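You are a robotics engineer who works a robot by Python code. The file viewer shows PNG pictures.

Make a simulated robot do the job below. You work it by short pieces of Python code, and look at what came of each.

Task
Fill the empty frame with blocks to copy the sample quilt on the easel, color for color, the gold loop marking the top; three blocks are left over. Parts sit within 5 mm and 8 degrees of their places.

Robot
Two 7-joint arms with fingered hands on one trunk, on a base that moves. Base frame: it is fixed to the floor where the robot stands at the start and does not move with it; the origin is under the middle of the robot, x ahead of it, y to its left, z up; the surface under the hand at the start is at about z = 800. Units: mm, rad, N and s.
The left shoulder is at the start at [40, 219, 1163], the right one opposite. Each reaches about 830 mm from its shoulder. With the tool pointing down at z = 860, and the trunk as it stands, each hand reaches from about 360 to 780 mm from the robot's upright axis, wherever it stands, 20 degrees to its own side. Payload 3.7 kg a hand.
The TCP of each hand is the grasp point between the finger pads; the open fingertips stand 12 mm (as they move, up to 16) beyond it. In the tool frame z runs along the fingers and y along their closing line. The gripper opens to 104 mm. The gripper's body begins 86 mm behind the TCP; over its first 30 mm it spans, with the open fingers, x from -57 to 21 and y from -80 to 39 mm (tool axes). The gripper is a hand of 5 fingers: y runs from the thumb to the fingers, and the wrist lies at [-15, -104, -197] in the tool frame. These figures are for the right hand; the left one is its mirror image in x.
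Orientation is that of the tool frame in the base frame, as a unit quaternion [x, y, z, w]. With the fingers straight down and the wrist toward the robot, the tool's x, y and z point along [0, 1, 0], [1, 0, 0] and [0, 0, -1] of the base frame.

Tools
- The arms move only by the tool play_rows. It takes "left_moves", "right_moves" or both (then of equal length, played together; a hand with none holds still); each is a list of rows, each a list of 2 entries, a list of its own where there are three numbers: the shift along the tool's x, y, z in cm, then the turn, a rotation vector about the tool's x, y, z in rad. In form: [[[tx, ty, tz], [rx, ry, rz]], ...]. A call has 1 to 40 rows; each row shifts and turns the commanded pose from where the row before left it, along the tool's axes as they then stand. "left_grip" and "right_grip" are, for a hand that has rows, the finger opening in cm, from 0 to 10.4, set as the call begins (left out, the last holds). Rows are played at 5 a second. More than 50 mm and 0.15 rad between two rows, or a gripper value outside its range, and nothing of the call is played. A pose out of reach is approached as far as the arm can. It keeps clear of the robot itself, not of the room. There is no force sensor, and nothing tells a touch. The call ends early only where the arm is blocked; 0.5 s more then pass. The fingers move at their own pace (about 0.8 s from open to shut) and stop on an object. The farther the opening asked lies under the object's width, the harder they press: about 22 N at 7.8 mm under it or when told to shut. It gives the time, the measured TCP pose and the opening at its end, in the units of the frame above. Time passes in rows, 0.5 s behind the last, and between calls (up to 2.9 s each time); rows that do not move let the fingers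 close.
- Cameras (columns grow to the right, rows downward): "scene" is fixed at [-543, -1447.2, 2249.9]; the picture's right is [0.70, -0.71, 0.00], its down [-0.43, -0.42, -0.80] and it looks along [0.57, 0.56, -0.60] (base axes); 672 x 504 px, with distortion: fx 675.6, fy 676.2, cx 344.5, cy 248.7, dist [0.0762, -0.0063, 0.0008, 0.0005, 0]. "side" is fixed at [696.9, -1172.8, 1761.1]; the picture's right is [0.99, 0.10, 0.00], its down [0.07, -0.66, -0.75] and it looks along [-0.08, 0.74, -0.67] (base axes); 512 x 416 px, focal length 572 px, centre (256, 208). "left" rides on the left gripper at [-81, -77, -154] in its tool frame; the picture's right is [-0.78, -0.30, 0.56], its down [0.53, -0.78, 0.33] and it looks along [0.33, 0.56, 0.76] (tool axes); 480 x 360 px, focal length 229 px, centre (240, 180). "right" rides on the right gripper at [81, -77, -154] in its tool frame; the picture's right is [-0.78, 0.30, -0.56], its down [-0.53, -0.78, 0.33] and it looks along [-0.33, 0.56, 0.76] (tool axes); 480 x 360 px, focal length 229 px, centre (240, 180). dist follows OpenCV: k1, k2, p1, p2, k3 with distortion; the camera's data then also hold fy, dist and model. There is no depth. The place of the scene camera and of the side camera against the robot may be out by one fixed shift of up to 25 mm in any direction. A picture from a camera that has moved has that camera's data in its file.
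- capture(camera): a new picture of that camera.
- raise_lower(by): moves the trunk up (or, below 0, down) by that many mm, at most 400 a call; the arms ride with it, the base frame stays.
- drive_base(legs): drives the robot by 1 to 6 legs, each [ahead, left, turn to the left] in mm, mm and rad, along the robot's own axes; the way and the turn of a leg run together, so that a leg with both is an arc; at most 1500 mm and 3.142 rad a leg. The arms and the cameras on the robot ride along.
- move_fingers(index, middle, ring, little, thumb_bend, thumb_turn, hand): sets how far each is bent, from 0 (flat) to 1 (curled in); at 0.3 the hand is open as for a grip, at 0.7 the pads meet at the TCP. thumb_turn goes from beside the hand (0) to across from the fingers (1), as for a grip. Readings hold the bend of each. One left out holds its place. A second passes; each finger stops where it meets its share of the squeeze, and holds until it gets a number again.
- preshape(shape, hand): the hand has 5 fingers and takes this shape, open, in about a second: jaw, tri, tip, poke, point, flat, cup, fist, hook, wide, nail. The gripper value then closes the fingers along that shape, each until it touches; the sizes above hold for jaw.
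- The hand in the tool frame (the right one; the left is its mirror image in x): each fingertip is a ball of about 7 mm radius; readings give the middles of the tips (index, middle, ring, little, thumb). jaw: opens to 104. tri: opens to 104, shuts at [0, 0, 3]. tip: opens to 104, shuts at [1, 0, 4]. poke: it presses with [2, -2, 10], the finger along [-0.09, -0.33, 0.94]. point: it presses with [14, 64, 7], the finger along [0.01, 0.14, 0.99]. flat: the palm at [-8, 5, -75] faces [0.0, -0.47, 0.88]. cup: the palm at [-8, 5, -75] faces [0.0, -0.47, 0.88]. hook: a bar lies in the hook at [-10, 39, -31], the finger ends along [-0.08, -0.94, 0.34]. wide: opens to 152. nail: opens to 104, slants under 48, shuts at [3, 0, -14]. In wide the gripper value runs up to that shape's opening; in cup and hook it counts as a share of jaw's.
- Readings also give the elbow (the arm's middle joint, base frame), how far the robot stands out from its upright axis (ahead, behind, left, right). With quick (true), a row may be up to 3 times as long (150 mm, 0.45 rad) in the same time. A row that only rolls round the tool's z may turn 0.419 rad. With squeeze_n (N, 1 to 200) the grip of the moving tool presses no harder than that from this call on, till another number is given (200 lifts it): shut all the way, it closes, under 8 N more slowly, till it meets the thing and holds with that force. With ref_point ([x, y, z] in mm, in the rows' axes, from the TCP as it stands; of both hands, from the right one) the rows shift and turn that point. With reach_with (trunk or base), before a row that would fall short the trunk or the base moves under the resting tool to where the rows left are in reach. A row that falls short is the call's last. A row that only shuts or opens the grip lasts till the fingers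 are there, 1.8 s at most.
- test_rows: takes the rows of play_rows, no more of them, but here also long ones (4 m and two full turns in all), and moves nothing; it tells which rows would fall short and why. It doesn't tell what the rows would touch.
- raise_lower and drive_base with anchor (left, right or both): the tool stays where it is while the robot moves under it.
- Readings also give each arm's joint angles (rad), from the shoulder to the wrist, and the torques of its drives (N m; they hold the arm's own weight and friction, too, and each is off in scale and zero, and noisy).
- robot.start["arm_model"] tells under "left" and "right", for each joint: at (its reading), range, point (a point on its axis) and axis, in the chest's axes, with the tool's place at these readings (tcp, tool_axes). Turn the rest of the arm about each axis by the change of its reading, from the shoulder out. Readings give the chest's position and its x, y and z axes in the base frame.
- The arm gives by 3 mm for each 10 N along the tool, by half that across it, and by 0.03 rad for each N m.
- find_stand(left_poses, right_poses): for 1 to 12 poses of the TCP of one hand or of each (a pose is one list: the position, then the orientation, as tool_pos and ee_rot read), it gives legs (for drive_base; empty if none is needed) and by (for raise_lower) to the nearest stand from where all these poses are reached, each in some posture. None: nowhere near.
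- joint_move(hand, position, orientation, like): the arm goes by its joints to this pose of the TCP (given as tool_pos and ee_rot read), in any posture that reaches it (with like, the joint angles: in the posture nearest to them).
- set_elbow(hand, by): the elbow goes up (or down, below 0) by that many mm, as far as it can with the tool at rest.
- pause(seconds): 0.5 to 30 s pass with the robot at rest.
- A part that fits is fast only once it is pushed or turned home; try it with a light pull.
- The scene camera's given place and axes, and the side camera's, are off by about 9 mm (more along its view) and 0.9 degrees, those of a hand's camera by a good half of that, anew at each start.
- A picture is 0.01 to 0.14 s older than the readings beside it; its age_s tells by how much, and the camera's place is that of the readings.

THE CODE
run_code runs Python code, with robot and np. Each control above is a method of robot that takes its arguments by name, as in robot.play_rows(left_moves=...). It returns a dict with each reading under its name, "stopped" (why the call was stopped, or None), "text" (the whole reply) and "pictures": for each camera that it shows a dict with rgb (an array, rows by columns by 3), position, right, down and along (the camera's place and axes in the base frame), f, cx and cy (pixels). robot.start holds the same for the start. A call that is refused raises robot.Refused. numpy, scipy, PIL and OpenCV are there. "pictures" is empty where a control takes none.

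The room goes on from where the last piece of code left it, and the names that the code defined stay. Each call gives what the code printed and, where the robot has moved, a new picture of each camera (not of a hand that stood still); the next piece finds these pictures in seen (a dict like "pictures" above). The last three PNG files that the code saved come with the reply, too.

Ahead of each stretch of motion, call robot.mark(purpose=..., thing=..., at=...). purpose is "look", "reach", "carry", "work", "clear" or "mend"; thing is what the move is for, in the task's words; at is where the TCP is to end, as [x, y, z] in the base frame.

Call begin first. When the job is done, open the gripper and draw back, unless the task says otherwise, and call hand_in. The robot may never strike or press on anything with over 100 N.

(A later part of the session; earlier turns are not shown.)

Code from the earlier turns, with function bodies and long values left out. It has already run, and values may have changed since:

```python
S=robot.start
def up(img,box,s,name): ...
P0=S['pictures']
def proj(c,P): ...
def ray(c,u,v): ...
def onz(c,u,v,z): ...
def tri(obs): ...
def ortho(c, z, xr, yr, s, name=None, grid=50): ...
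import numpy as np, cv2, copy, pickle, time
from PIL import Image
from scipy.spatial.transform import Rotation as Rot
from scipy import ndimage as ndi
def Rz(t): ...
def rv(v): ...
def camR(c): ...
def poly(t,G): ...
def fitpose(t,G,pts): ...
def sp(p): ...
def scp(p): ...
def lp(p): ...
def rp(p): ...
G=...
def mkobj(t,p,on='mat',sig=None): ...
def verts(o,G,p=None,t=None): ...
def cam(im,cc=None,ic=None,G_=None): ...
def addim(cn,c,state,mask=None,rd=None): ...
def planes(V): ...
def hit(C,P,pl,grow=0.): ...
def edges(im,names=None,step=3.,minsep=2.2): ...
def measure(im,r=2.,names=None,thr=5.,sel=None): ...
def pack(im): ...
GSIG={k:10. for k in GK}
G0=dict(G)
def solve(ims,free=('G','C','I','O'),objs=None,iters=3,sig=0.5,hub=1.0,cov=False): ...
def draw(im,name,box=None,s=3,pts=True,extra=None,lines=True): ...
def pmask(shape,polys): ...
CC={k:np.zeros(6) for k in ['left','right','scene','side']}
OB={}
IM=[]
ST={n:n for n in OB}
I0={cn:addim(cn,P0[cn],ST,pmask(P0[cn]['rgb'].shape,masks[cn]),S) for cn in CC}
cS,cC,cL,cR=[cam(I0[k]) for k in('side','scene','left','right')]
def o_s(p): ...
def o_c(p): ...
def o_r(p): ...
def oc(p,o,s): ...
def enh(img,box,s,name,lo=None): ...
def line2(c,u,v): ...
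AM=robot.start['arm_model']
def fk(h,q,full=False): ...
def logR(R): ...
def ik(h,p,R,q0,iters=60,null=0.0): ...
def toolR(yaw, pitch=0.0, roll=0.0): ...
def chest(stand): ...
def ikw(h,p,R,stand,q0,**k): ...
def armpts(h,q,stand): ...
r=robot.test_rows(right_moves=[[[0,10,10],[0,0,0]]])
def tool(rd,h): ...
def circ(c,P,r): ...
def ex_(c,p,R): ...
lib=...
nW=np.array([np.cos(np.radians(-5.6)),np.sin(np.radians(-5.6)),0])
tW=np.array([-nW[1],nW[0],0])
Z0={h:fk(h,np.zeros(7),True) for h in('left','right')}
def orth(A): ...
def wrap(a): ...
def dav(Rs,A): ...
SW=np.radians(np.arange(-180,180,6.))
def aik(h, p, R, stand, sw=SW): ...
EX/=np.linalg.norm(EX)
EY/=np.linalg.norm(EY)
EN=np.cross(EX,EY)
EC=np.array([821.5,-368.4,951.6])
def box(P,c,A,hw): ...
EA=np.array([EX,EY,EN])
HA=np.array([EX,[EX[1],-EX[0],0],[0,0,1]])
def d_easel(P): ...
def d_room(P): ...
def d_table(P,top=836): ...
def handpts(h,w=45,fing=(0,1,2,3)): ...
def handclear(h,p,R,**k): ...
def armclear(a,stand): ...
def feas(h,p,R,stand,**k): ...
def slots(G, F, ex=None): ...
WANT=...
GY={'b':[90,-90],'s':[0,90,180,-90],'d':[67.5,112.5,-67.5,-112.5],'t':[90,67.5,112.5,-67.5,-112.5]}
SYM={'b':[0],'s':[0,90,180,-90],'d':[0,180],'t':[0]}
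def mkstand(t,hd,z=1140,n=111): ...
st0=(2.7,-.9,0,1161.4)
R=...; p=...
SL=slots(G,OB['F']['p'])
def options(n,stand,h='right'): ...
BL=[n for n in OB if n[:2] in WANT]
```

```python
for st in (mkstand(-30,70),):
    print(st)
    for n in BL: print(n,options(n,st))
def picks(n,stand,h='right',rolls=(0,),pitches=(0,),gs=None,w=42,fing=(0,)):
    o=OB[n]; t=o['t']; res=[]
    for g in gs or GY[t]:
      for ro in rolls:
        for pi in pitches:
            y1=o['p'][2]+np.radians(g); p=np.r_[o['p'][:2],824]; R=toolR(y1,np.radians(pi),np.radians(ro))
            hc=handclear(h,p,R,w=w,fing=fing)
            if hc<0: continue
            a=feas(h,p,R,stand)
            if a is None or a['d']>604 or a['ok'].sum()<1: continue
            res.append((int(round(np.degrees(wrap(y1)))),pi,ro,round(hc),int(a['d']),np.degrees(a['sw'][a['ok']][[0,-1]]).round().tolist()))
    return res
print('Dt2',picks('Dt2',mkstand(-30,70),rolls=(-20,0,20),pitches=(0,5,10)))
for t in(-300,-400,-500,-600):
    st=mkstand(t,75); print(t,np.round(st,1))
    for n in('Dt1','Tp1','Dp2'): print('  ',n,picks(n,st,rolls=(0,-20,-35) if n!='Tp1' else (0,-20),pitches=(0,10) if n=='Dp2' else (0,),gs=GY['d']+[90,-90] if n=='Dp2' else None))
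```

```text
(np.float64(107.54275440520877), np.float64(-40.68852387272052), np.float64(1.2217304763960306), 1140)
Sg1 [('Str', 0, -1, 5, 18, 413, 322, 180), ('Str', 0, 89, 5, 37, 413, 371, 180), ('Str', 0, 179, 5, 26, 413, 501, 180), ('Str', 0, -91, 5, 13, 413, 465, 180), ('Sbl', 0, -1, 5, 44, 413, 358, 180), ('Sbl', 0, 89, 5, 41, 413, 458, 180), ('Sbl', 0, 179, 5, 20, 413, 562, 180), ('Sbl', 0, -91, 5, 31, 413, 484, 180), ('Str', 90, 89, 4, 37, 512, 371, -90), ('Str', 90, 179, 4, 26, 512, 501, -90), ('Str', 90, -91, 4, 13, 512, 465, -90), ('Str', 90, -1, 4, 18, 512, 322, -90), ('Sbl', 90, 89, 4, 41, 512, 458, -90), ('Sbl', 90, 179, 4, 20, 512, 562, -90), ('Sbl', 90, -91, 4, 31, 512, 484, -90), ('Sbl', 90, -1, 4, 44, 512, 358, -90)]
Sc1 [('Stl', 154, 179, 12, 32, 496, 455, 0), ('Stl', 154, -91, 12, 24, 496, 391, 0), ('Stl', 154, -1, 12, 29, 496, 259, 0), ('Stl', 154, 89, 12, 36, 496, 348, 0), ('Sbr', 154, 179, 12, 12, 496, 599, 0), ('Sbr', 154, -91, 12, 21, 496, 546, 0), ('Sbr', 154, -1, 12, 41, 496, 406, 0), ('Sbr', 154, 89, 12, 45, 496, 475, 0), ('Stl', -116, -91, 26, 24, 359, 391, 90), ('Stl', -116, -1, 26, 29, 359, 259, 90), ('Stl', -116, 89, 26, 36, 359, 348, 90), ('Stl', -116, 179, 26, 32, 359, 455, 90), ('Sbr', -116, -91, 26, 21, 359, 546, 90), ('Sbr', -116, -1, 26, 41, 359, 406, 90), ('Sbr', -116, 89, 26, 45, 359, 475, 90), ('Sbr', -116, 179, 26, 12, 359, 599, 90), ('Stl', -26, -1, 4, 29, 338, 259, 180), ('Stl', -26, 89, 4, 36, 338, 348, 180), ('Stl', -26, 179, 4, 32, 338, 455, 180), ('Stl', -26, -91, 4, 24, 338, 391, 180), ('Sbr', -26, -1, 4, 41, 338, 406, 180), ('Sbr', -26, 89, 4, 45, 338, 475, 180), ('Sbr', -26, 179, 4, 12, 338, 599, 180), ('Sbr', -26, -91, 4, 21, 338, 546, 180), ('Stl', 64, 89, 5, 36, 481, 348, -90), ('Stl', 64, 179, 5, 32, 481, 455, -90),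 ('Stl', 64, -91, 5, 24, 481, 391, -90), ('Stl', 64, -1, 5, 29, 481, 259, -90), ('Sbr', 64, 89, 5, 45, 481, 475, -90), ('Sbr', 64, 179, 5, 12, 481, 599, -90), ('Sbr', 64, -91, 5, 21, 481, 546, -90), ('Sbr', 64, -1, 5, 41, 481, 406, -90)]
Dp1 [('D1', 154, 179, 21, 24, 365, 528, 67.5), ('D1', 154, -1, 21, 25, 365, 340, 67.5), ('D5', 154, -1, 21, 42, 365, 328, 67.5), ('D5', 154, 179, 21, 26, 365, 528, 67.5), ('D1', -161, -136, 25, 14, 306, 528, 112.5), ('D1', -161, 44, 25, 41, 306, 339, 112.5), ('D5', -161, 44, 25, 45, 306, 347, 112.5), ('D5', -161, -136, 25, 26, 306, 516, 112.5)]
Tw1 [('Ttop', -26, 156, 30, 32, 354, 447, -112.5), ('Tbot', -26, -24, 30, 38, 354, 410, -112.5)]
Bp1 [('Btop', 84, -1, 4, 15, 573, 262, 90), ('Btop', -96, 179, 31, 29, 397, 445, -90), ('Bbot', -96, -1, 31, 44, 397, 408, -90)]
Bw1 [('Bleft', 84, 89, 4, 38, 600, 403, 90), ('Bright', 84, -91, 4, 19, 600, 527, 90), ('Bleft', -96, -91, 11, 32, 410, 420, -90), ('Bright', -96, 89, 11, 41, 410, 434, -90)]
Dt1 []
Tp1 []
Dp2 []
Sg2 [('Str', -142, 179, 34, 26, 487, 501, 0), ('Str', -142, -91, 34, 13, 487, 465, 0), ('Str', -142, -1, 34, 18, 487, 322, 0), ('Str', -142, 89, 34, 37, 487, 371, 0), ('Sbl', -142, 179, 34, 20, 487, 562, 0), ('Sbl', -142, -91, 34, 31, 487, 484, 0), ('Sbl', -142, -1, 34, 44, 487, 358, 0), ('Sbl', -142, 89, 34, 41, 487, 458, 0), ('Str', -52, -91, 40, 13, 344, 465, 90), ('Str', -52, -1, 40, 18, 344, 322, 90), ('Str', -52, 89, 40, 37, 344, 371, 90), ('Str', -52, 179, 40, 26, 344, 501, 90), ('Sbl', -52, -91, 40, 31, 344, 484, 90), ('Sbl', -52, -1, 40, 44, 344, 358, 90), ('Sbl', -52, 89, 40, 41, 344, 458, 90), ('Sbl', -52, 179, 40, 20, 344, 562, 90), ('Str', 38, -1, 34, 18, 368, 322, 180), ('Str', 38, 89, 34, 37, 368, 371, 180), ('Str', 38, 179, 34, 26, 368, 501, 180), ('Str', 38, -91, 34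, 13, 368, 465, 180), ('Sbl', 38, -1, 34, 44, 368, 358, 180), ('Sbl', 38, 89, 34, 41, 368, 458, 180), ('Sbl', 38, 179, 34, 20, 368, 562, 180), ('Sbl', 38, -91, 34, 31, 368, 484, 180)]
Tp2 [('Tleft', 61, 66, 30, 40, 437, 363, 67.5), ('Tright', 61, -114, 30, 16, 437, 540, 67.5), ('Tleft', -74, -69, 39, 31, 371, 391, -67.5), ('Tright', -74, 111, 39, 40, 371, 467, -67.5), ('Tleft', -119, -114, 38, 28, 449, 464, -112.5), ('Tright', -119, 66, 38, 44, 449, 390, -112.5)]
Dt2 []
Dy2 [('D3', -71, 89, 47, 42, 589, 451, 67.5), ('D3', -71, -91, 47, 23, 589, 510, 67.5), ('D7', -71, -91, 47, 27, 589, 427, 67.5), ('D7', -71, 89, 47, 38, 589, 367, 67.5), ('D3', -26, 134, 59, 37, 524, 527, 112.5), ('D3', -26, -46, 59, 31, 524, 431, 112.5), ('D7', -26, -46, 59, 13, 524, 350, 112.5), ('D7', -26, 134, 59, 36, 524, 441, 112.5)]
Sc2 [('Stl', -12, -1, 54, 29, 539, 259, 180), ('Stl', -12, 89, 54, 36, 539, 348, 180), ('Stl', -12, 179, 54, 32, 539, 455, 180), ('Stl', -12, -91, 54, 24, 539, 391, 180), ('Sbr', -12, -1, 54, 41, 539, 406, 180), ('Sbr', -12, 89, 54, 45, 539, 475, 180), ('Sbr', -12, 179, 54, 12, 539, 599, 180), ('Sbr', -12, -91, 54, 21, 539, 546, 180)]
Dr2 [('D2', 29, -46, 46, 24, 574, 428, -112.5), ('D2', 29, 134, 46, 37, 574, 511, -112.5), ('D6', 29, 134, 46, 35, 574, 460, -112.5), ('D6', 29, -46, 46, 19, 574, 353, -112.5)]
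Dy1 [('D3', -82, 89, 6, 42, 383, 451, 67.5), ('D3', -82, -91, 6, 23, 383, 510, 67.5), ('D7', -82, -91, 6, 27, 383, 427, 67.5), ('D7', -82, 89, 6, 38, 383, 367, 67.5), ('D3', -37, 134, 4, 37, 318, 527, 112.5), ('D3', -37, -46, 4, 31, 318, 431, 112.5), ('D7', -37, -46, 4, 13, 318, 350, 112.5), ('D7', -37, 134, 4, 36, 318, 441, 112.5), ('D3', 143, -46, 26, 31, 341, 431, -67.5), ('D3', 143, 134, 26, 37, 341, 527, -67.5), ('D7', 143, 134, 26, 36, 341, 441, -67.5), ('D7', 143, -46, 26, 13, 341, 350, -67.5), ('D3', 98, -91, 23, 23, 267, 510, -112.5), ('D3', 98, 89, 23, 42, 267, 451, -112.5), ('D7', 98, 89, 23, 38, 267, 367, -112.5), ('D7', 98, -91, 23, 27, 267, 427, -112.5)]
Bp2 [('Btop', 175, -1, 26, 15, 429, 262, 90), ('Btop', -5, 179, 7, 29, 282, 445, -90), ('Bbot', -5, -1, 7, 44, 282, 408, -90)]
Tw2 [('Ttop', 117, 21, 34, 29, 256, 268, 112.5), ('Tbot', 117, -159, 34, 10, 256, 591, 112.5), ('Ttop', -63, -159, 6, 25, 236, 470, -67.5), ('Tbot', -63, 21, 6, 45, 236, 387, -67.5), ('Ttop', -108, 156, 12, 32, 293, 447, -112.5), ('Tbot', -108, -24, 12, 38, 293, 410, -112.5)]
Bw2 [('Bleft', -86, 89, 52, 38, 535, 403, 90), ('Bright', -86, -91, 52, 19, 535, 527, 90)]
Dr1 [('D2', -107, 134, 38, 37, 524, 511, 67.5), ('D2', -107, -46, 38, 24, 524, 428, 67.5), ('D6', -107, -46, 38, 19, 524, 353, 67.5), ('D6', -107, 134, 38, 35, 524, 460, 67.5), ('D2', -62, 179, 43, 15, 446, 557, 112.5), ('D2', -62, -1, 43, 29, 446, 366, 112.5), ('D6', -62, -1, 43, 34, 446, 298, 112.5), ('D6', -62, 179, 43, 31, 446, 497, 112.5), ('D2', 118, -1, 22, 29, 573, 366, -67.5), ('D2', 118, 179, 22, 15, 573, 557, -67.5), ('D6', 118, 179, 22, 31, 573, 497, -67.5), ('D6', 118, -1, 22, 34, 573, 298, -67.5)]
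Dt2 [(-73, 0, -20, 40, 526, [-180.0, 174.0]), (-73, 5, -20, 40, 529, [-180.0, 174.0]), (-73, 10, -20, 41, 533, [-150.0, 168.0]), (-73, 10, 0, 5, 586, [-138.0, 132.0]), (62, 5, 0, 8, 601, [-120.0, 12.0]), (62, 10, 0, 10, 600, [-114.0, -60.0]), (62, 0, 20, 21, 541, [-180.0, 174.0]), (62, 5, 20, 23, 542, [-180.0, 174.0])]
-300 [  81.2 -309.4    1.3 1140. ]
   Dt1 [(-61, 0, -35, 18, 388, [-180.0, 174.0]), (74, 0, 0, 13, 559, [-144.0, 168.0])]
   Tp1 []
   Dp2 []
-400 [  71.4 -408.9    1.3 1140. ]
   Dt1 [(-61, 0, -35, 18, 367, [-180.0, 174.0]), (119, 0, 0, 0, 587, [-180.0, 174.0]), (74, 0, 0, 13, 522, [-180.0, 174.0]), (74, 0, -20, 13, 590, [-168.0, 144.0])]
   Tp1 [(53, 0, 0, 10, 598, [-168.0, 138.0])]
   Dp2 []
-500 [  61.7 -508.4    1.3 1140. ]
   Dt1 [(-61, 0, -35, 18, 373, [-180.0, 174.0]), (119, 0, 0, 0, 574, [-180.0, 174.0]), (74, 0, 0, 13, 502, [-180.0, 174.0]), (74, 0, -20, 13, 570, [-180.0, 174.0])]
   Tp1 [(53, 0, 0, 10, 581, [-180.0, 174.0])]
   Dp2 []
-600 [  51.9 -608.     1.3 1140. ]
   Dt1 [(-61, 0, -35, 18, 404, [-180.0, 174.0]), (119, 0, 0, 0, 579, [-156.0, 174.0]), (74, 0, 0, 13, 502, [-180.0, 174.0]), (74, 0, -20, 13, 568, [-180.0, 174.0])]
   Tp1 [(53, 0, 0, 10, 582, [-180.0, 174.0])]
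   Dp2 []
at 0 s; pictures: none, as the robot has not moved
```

```python
OB['F']['p'][2]-=np.pi; OB['F']['p0'][2]-=np.pi
for im in IM: measure(im,1.5)
SL=slots(G,OB['F']['p']); print({k:(v[1][:2].round(),round(np.degrees(v[1][2]))) for k,v in SL.items()})
for p in [(770,278),(860,312),(928,385),(955,490),(940,585)]:
    w=onz(cC,*oc(p,(0,340),4),255); print('plate',w,np.hypot(*w[:2]))
def chk(h,p,yaw,st,z=825):
    a=feas(h,np.r_[p[:2],z],toolR(np.radians(yaw)),st)
    if a is None: return 'out'
    ok=(a['m'][0]>.1)&(a['cl']>12); ok1=(a['m'][1]>.1)&(a['cl']>12)
    f=lambda ok:(np.degrees(a['sw'][ok][[0,-1]]).round().tolist(),int(ok.sum())) if ok.any() else None
    return int(a['d']),f(ok),f(ok1),a['q'][0][38].round(1)
for st in [(112,15,np.radians(7),1161),(112,15,np.radians(7),1120)]:
    print(st)
    for h,n,y1,s,y2 in [('left','Bp2',-5,'Btop',-1),('right','Bp1',84,'Bbot',-1),('right','Bw1',84,'Bright',89),('right','Sc1',-26,'Sbr',-1),('right','Sg1',0,'Str',-1),('right','Tw1',-26,'Ttop',-24),('right','Tw1',-4,'Ttop',-1),('right','Tw2',95,'Tbot',-1),('left','Tw2',95,'Tbot',-1)]:
        print(h,n,chk(h,OB[n]['p'],y1,st),s,chk(h,SL[s][1],y2,st,840))
r=robot.test_rows(right_moves=[[[0,10,0],[0,0,1.0]]]); print(r['text'])
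r=robot.test_rows(right_moves=[[[0,0,0],[0,0,0]]]); print(r['text'])
r=robot.test_rows(right_moves=[[[0,200,0],[0,0,0]]]); print(r['text'])
```

```text
{'Btop': (array([796.,  86.]), 89), 'Ttop': (array([774.,  86.]), 89), 'Bleft': (array([708., 179.]), 179), 'Tleft': (array([707., 157.]), 179), 'Bbot': (array([615.,  90.]), 269), 'Tbot': (array([637.,  90.]), 269), 'Bright': (array([703.,  -2.]), -1), 'Tright': (array([704.,  20.]), -1), 'Stl': (array([763., 143.]), -1), 'Sbl': (array([650., 146.]), -1), 'Sbr': (array([648.,  33.]), -1), 'Str': (array([760.,  30.]), -1), 'D0': (array([746.,  70.]), -24), 'D1': (array([721.,  47.]), -69), 'D2': (array([687.,  48.]), -114), 'D3': (array([664.,  72.]), -159), 'D4': (array([665., 106.]), -204), 'D5': (array([689., 129.]), -249), 'D6': (array([723., 128.]), -294), 'D7': (array([746., 104.]), -339)}
plate [209.69 131.79 255.  ] 247.66887658110534
plate [244.58  39.66 255.  ] 247.77231393574206
plate [238.96 -70.02 255.  ] 249.00397026615545
plate [ 189.12 -174.04  255.  ] 257.01537461920736
plate [ 124.38 -238.07  255.  ] 268.60413165252334
(112, 15, np.float64(0.12217304763960307), 1161)
left Bp2 (371, ([12.0, 132.0], 21), ([54.0, 132.0], 14), array([ 0.6,  0.5, -0.9,  2. ,  0.3, -1.5,  0.8])) Btop (598, ([6.0, 138.0], 23), ([42.0, 138.0], 17), array([ 1.2, -0.1, -1. ,  0.5,  0.5, -1. ,  0.5]))
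right Bp1 (576, ([-138.0, 126.0], 24), ([-138.0, 132.0], 25), array([ 0.6,  1. , -0.1,  0.8,  1.4, -1.8, -1.8])) Bbot (450, ([30.0, 144.0], 20), ([66.0, 144.0], 14), array([ 0.9,  0.1, -1.1,  1.6,  0.2, -1.7,  1.2]))
right Bw1 (579, ([-138.0, 132.0], 22), ([-138.0, 132.0], 22), array([ 0.4,  1. ,  0.1,  0.8,  1.4, -1.9, -1.9])) Bright (562, ([-24.0, 120.0], 25), ([-12.0, 138.0], 26), array([ 1. ,  0.3, -0.8,  0.9,  1.4, -1.3, -1.1]))
right Sc1 (352, ([-144.0, 168.0], 41), ([-144.0, 144.0], 28), array([-0.2,  0.7,  0.4,  2. ,  0.4, -1.4,  0.6])) Sbr (444, ([24.0, 138.0], 20), ([60.0, 138.0], 14), array([ 0.8,  0.3, -1. ,  1.6,  0.3, -1.6,  1.1]))
right Sg1 (345, ([-162.0, 156.0], 42), ([-180.0, 174.0], 39), array([-0.6,  0.5,  0.9,  2.1,  1. , -1.3, -0.3])) Str (540, ([12.0, 138.0], 22), ([54.0, 138.0], 15), array([ 1. ,  0.1, -0.9,  1.1,  0.3, -1.3,  0.9]))
right Tw1 (434, ([-138.0, 120.0], 24), ([-138.0, 120.0], 16), array([ 0.4,  0.8, -0.2,  1.7,  0.4, -1.4,  0.8])) Ttop (599, ([24.0, 138.0], 20), ([60.0, 138.0], 14), array([ 1.2, -0.2, -1. ,  0.5,  0.2, -1.3,  1.3]))
right Tw1 (442, ([-138.0, 156.0], 31), ([-138.0, 150.0], 24), array([ 0.3,  0.8, -0.1,  1.7,  0.6, -1.2,  0.3])) Ttop (576, ([18.0, 138.0], 21), ([54.0, 138.0], 15), array([ 1.1, -0.1, -1. ,  0.8,  0.3, -1.2,  0.9]))
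right Tw2 (384, ([6.0, 126.0], 21), ([6.0, 126.0], 21), array([ 0.6,  0.5, -0.8,  1.9,  1.2, -1.4, -0.6])) Tbot (466, ([30.0, 138.0], 19), ([66.0, 138.0], 13), array([ 0.9,  0.1, -1.1,  1.5,  0.2, -1.6,  1.2]))
left Tw2 (513, None, ([102.0, 108.0], 2), array([ 0.9, -0.2, -1.3,  1.3,  0.6, -2.4,  2.8])) Tbot (448, ([24.0, 138.0], 20), ([54.0, 138.0], 15), array([ 0.8,  0.2, -1. ,  1.6,  0.3, -1.5,  0.9]))
(112, 15, np.float64(0.12217304763960307), 1120)
left Bp2 (358, ([12.0, 132.0], 21), ([48.0, 132.0], 15), array([ 0.7,  0.5, -0.9,  2. ,  0.4, -1.6,  0.8])) Btop (591, ([6.0, 138.0], 23), ([42.0, 138.0], 17), array([ 1.2, -0.1, -0.9,  0.6,  0.5, -1.1,  0.5]))
right Bp1 (567, ([-150.0, 126.0], 23), ([-150.0, 126.0], 23), array([ 0.6,  1. , -0.1,  0.9,  1.5, -1.9, -1.7])) Bbot (440, ([42.0, 144.0], 18), ([60.0, 144.0], 15), array([ 0.9,  0.1, -1.1,  1.7,  0.3, -1.8,  1.2]))
right Bw1 (570, ([-150.0, 120.0], 20), ([-150.0, 120.0], 20), array([ 0.4,  1.1,  0.1,  0.9,  1.5, -1.9, -1.9])) Bright (554, ([-30.0, 126.0], 27), ([-12.0, 138.0], 26), array([ 1.1,  0.3, -0.8,  1. ,  1.4, -1.4, -1. ]))
right Sc1 (338, ([-150.0, 168.0], 41), ([-150.0, 150.0], 31), array([-0.2,  0.8,  0.4,  2.1,  0.5, -1.5,  0.6])) Sbr (434, ([42.0, 138.0], 17), ([54.0, 138.0], 15), array([ 0.9,  0.3, -1. ,  1.7,  0.3, -1.7,  1.1]))
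right Sg1 (330, ([-174.0, 150.0], 39), ([-180.0, 174.0], 32), array([-0.6,  0.6,  1. ,  2.1,  1.1, -1.4, -0.2])) Str (532, ([12.0, 138.0], 22), ([54.0, 138.0], 15), array([ 1.1,  0.1, -0.9,  1.2,  0.4, -1.4,  0.9]))
right Tw1 (422, ([-138.0, 150.0], 21), ([-138.0, 150.0], 19), array([ 0.4,  0.8, -0.2,  1.7,  0.4, -1.5,  0.8])) Ttop (592, ([24.0, 138.0], 20), ([60.0, 138.0], 14), array([ 1.2, -0.2, -1. ,  0.6,  0.2, -1.4,  1.2]))
right Tw1 (430, ([-144.0, 156.0], 31), ([-144.0, 156.0], 29), array([ 0.4,  0.8, -0.1,  1.7,  0.7, -1.3,  0.4])) Ttop (568, ([18.0, 138.0], 21), ([54.0, 138.0], 15), array([ 1.2, -0. , -0.9,  0.9,  0.3, -1.3,  0.9]))
right Tw2 (371, ([54.0, 126.0], 13), ([54.0, 126.0], 13), array([ 0.7,  0.5, -0.8,  2. ,  1.2, -1.4, -0.5])) Tbot (457, ([36.0, 144.0], 19), ([60.0, 144.0], 15), array([ 0.9,  0.1, -1. ,  1.6,  0.3, -1.7,  1.1]))
left Tw2 (503, None, ([108.0, 114.0], 2), array([ 1. , -0.3, -1.2,  1.3,  0.6, -2.5,  2.8])) Tbot (438, ([24.0, 138.0], 20), ([48.0, 138.0], 16), array([ 0.9,  0.2, -1. ,  1.7,  0.4, -1.6,  0.9]))
every row is in reach
right fingertips at the last pose, as now bent (base frame): [[630.0, -373.0, 1097.0], [616.0, -383.0, 1096.0], [602.0, -392.0, 1100.0], [588.0, -399.0, 1119.0], [562.0, -278.0, 1098.0]]
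every row is in reach
right fingertips at the last pose, as now bent (base frame): [[552.0, -321.0, 1097.0], [553.0, -338.0, 1096.0], [553.0, -355.0, 1100.0], [551.0, -370.0, 1119.0], [435.0, -327.0, 1098.0]]
Traceback (most recent call last):
  File "code12", line 19, in <module>
    r=robot.test_rows(right_moves=[[[0,200,0],[0,0,0]]]); print(r['text'])
Refused: 200 is not a number from -150 to 150
at 0 s; pictures: scene, side
```

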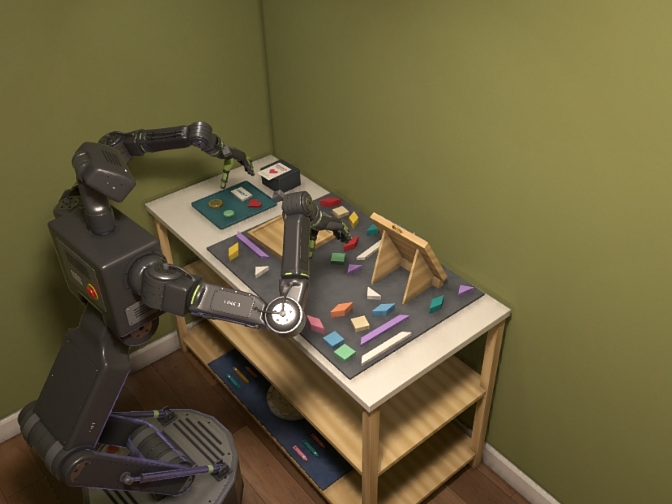

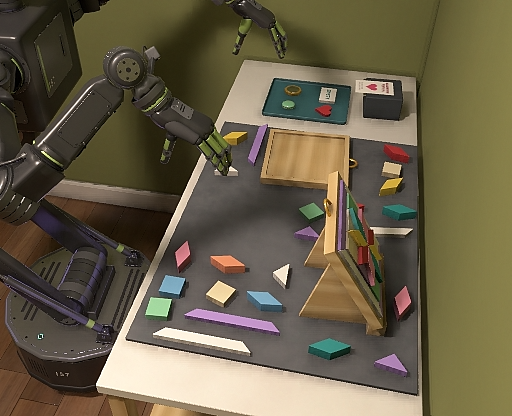

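```python
lib=r'''
RD=dict(robot.start); LOG=[]
def upd(r,tag=''):
    for k,v in r.items():
        if k not in('pictures','text'): RD[k]=v
    LOG.append((tag,{k:v for k,v in r.items() if k!='pictures'}))
    if r.get('stopped'): print('STOPPED',r['stopped'])
    return r
def stand():
    c=RD['chest position']; return (c[0],c[1],RD['robot x, y, heading'][2],c[2])
def yaw_of(R): return np.arctan2(R[1,1],R[0,1])
def swivel(h):
    p,R=tool(RD,h); a=aik(h,p,R,stand(),np.radians(np.arange(-180,180,2.)))
    if a is None: return None
    i=np.argmin(np.linalg.norm(a['E']-RD[h+'_elbow'],axis=1)); return int(round(np.degrees(a['sw'][i])))
def show(h):
    p,R=tool(RD,h); print(h,'t',RD['clock'],'tcp',p,'yaw %.1f'%np.degrees(yaw_of(R)),'z-axis',R[:,2].round(3).tolist(),'w',RD[h+'_width'],'q',np.round(RD[h+'_joint angles'],2),'elbow',RD[h+'_elbow'],'sw',swivel(h),'chest',RD['chest position'])
'''
open('lib4.py','w').write(lib); exec(lib)
robot.mark(purpose='reach',thing='purple border block',at=[655,245,1081])
r=upd(robot.drive_base(legs=[[107,8,0.12]])); print(r['text'])
```

```text
clock: 1.9
left_tool_pos: [646.6, 245.4, 1081.1]
left_ee_rot: [0.666, 0.746, -0.001, -0.002]
left_width: 103.8
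left_shape: jaw
left_bend: [0.3, 0.3, 0.3, 0.3, 0.3, 0.97]
left_fingertips: [[-6.4, 57.9, 2.7], [10.5, 58.8, 4.1], [28.7, 60.0, -0.4], [43.4, 57.7, -18.6], [-0.1, -59.4, 1.5]]
left_joint angles: [1.749, 0.714, -1.44, 1.688, 1.201, -1.436, 0.976]
left_joint torques: [12.94, -0.16, 9.57, -1.07, -0.93, 0.61, 0.27]
left_elbow: [342.2, 457.1, 1212.5]
right_tool_pos: [633.7, -255.2, 1098.8]
right_ee_rot: [0.665, 0.747, -0.001, -0.001]
right_width: 103.9
right_shape: jaw
right_bend: [0.3, 0.3, 0.3, 0.3, 0.3, 0.97]
right_fingertips: [[5.9, 58.0, 3.2], [-10.7, 58.2, 3.9], [-27.9, 59.0, -0.4], [-42.8, 56.6, -19.1], [0.0, -58.9, 1.7]]
right_joint angles: [1.251, 1.065, -0.677, 1.88, -1.965, 1.686, -2.548]
right_joint torques: [11.04, 2.88, 5.55, 0.88, -0.32, -0.57, 0.08]
right_elbow: [363.0, -451.0, 1125.6]
trunk travel left (down, up): [-400.0, 71.0]
robot x, y, heading: [107.1, 15.2, 0.114]
stands out: [642.0, 343.0, 480.0, 569.0]
chest position: [107.4, 14.7, 1162.2]
chest axes: [[0.9934, 0.1151, -0.0028], [-0.1151, 0.9934, 0.0006], [0.0029, -0.0002, 1.0]]
at 2 s; pictures: scene, right, left, side
```

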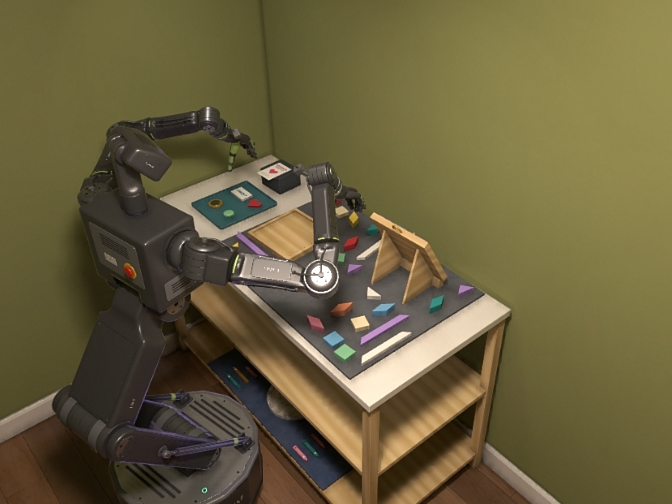

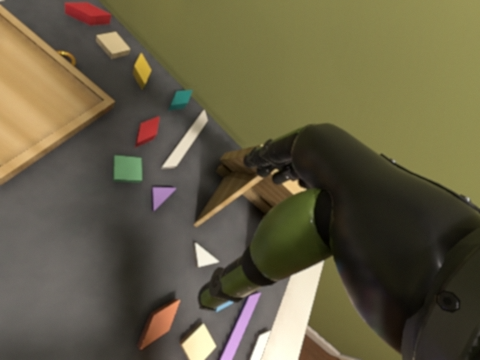

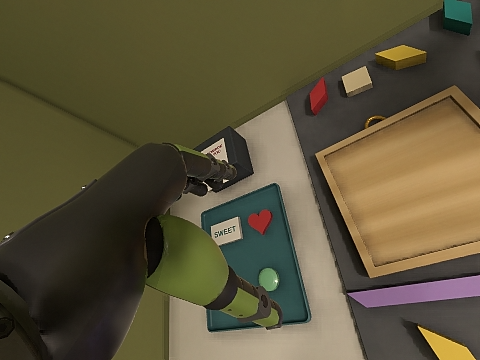

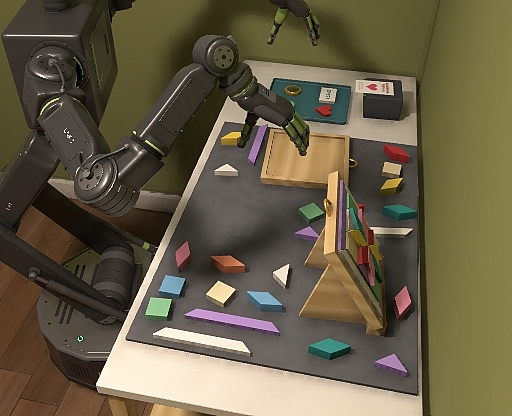

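```python
lib=r'''
def fingerpts(h,tips):
    m=np.array([-1,1,1]) if h=='left' else np.ones(3); tips=np.array(tips)*m; L=[]
    for i,(x,mz) in enumerate(((9,-84),(-10,-86),(-28,-82),(-45,-78))):
        M=np.array([x,22.,mz]); T=tips[i]; d=T-M; n=np.linalg.norm(d); tot=(98,101,94,76)[i]
        o=np.array([0,d[2],-d[1]])/n; b=min(.40*np.sqrt(max(tot**2-n**2,25)),30)
        A=M+d*.45+o*b; B=M+d*.76+o*b*.72
        L+=[(M,A,11,9.5),(A,B,9.5,8.3),(B,T,8.3,7.3)]
    T=tips[4]; M=np.array([0,-45,-104.]); d=T-M; n=np.linalg.norm(d); o=np.array([0,-d[2],d[1]])/n; b=3+max(0,T[1]+60)*.16
    A=M+d*.45+o*b; B=M+d*.76+o*b*.75
    L+=[(M,A,19,13),(A,B,10,9),(B,T,8.5,7.3)]
    return [(a*m,b*m,r0,r1) for a,b,r0,r1 in L]
def palmpts(h,camera=True):
    m=np.array([-1,1,1]) if h=='left' else np.ones(3)
    L=[((-15,-104,-197),(-15,-71,-153),46,36),((-15,-71,-153),(-20,-45,-120),36,30),((-32,-45,-120),(-43,12,-78),20,15),((0,-45,-120),(6,22,-86),21,15),((-15,-45,-120),(-20,22,-86),21,15)]
    if camera: L+=[((88,-88,-169),(30,-80,-160),24,12)]
    return [(np.array(a)*m,np.array(b)*m,r0,r1) for a,b,r0,r1 in L]
def sph(L,n=7):
    t=np.linspace(0,1,n)[:,None]
    return np.concatenate([a*(1-t)+b*t for a,b,_,_ in L]),np.concatenate([(r0*(1-t)+r1*t)[:,0] for _,_,r0,r1 in L])
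def robotsph(rd,own=None):
    Ps=[];rs=[]
    for h in('left','right'):
        p,R=tool(rd,h); L=fingerpts(h,rd[h+'_fingertips'])+palmpts(h,h!=own)[(1 if h==own else 0):]
        P,r=sph(L); Ps.append(p+P@R.T); rs.append(r)
        if h!=own:
            c=rd['chest position']; A=armpts(h,rd[h+'_joint angles'],(c[0],c[1],rd['robot x, y, heading'][2],c[2]))
            P,r=sph([(A[1],A[3],62,62),(A[3],A[5],58,46)],14); Ps.append(P); rs.append(r)
    return np.concatenate(Ps),np.concatenate(rs)
def sphmask(c,P,r,grow=1.5):
    H,W=c['rgb'].shape[:2]; m=np.zeros((H,W),np.uint8); a=np.linspace(0,2*np.pi,16,endpoint=False)
    for p,rr in zip(P,r+grow):
        d=p-c['position']; n=np.linalg.norm(d)
        if n<rr*1.05: continue
        u=d/n; e1=np.cross(u,c['down']); e1/=np.linalg.norm(e1); e2=np.cross(u,e1); s=rr/n
        D=u*np.sqrt(1-s*s)+s*(np.cos(a)[:,None]*e1+np.sin(a)[:,None]*e2); z=D@c['along']
        if z.max()<0.45: continue
        D=D+np.maximum(0.1-z,0)[:,None]*c['along']
        if 'dist' in c and z.min()<.75: continue
        cv2.fillConvexPoly(m,cv2.convexHull(np.round(proj(c,c['position']+D*100)).astype(np.int32)),1)
    return m>0
def easelmask(c):
    H,W=c['rgb'].shape[:2]; m=np.zeros((H,W),np.uint8); sg=np.array([[i,j,k] for i in(-1,1) for j in(-1,1) for k in(-1,1)])
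    for P in [EC-3*EN+(sg*[116,116,21])@EA,np.array([866,-368.,828])+(sg*[110,21,20])@HA]+[np.array([[712,y+d,811],[762,y+d,1012],[860,y+d,811]]) for y in(-298,-439) for d in(-5,5)]:
        if ((P-c['position'])@c['along']).min()<10: continue
        cv2.fillConvexPoly(m,cv2.convexHull(np.clip(np.round(proj(c,P)),-5000,5000).astype(np.int32)),1)
    return m>0
def newim(cn,c,state=None):
    im=addim(cn,c,ST if state is None else state,None,RD); im['rd']=dict(RD); remask(im); return im
def remask(im):
    c=cam(im); m=sphmask(c,*robotsph(im['rd'],im['cam']))|easelmask(c); im['mask']=ndi.binary_dilation(m,iterations=2)
def snap(*cns):
    return [newim(cn,robot.capture(camera=cn)['pictures'][cn]) for cn in cns]
def drawm(im,name,box=None,s=3,**k):
    a=draw(im,None,box,s,**k); H,W=im['mask'].shape; x0,y0,x1,y1=[int(v) for v in (box or (0,0,W,H))]; x0=max(x0,0);y0=max(y0,0)
    m=cv2.resize(im['mask'][y0:y1,x0:x1].astype(np.uint8),None,fx=s,fy=s,interpolation=cv2.INTER_NEAREST)
    cv2.drawContours(a,cv2.findContours(m,cv2.RETR_LIST,cv2.CHAIN_APPROX_NONE)[0],-1,(255,128,0),1)
    if name: Image.fromarray(a).save(name)
    return a
def report(sd=None):
    print({k:(round(float(v),2) if sd is None else (round(float(v),2),round(float(sd[('G',k)][0]),2))) for k,v in G.items() if k not in('hM','fl','fr')}); print({k:(v*[1,1,1,1e3,1e3,1e3]).round(1).tolist() for k,v in CC.items()})
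def bundle(ims=None,rs=(1.5,),new=None):
    ims=ims or IM
    for r in rs:
        for im in (new or ims): measure(im,r)
        sd=solve(ims,iters=2,sig=0.35,hub=1.5,cov=True)
    return sd
'''
open('lib5.py','w').write(lib); exec(lib)
G0['zt']=811; GSIG['zt']=10
new=snap('left','right','side','scene')
sd=bundle(rs=(2.5,2,1.5,1.5)); report(sd); print([(im['cam'],np.round(im['rms'],2).tolist(),(im['ic']*[1,1,1,1e3,1e3,1e3]).round(1).tolist()) for im in IM])
drawm(new[0],'a.png',None,3,pts=False); drawm(new[1],'b.png',None,3,pts=False); drawm(new[2],'c.png',None,2,pts=False)
```

```text
{'zt': (812.39, 2.49), 'ad': (45.46, 0.17), 'as': (45.83, 0.18), 'at': (45.83, 0.29), 'L': (200.26, 0.76), 'W': (21.71, 0.1), 'Fo': (227.18, 0.76), 'Fi': (203.01, 0.68), 'Mx': (569.0, 1.91), 'My': (800.67, 2.66), 'hd': (23.13, 0.13), 'hs': (14.97, 0.14), 'ht': (15.32, 0.21), 'hb': (11.09, 0.13), 'hF': (21.21, 0.16), 'hf': (13.42, 0.64)}
{'left': [-7.5, -2.1, 5.4, 4.4, 3.1, 5.5], 'right': [-1.9, 2.7, -1.2, -6.5, -1.7, 3.6], 'scene': [-9.3, 1.3, -13.3, 0.4, -7.3, 8.1], 'side': [-11.1, 2.4, -4.3, 0.4, 7.8, -9.0]}
[('left', [0.11, 521.0], [0.2, -0.1, 0.0, -0.9, -1.0, -0.1]), ('right', [0.32, 390.0], [0.4, -0.2, -0.3, -0.1, -1.0, -0.8]), ('scene', [0.16, 443.0], [0.0, 0.0, 0.0, 0.0, 0.0, 0.0]), ('side', [0.17, 884.0], [0.0, 0.0, 0.0, 0.0, 0.0, 0.0]), ('left', [0.14, 394.0], [-0.1, 0.3, 0.0, 0.6, 1.2, -0.1]), ('right', [0.28, 423.0], [-0.5, 0.2, 0.2, 0.0, 1.0, 0.7]), ('side', [0.17, 878.0], [0.0, 0.0, 0.0, 0.0, 0.0, 0.0]), ('scene', [0.17, 388.0], [0.0, 0.0, 0.0, 0.0, 0.0, 0.0])]
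at 2 s; pictures: a.png, b.png, c.png
```

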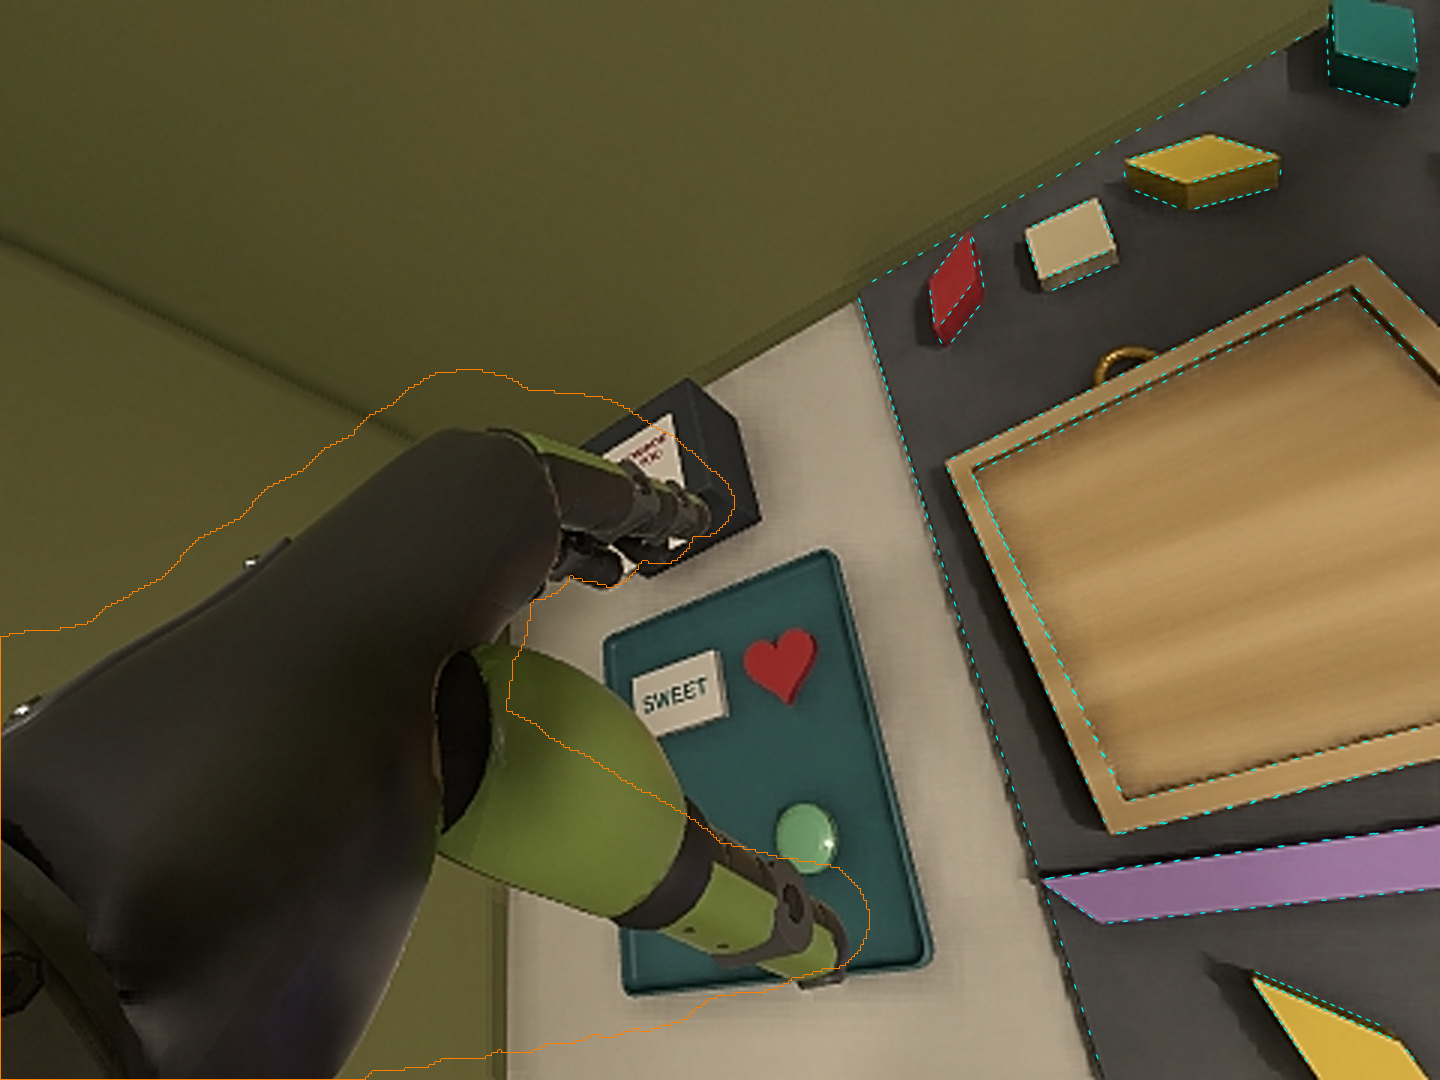

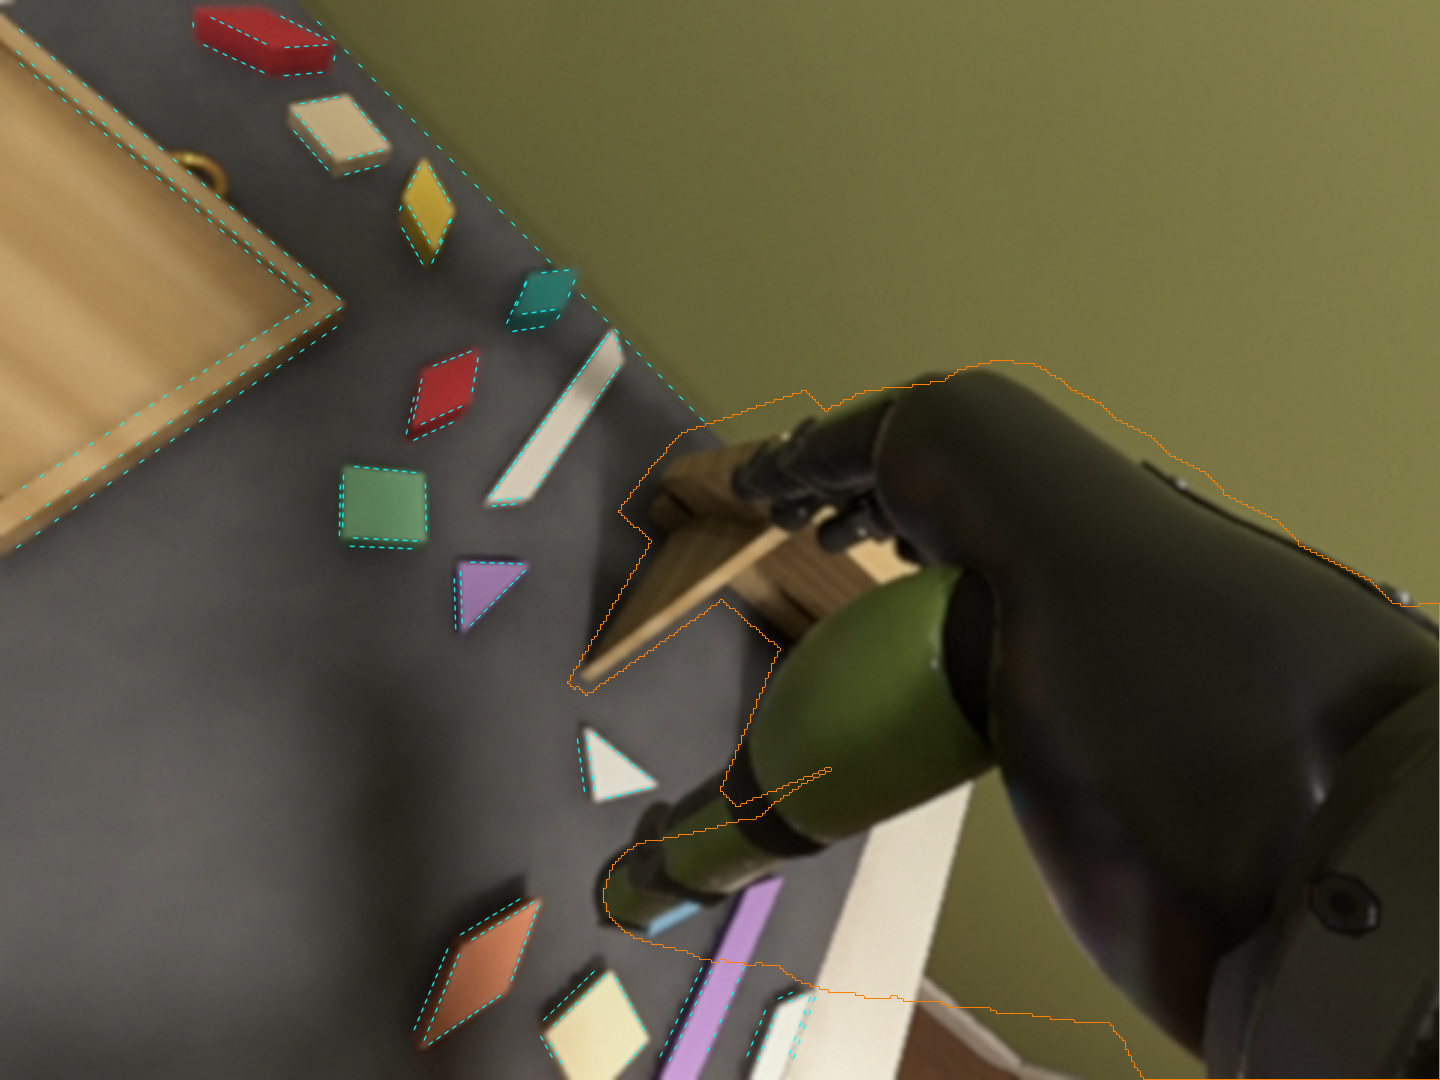

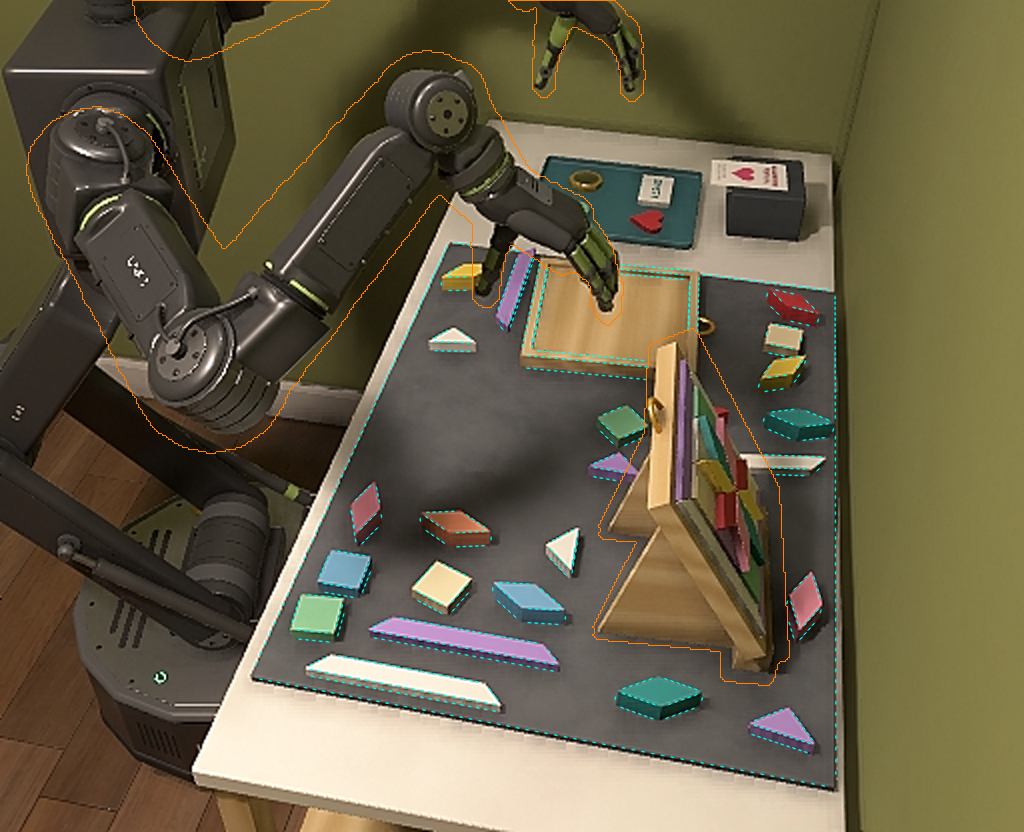

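```python
def ballout(c,P,r):
    d=P-c['position']; n=np.linalg.norm(d); u=d/n; e1=np.cross(u,c['down']); e1/=np.linalg.norm(e1); e2=np.cross(u,e1); a=np.linspace(0,2*np.pi,32,endpoint=False); s=r/n
    return c['position']+n*(u*np.sqrt(1-s*s)+s*(np.cos(a)[:,None]*e1+np.sin(a)[:,None]*e2))
def tipview(im,box,s=7,nominal=False,gam=.6):
    h=im['cam']; sv=CC[h].copy(); ic=im['ic']; im['ic']=np.zeros(6)
    if nominal: CC[h]=np.zeros(6)
    c=cam(im); rd=im.get('rd',S); im2=dict(im); im2['c']=dict(im['c'],rgb=(255*(im['c']['rgb']/255.)**gam).astype(np.uint8))
    a=draw(im2,None,box,s,pts=False,lines=False,extra=[(ballout(c,im['tcp']+im['Rt']@t,7),(255,0,0)) for t in np.array(rd[h+'_fingertips'])])
    CC[h]=sv; im['ic']=ic; return a
a=tipview(new[0],(180,135,300,345),5,True); b=tipview(I0['right'],(180,135,300,345),5,True)
Image.fromarray(np.hstack([a,b[:,::-1]])).save('a.png')
```

```text
at 2 s; pictures: a.png
```

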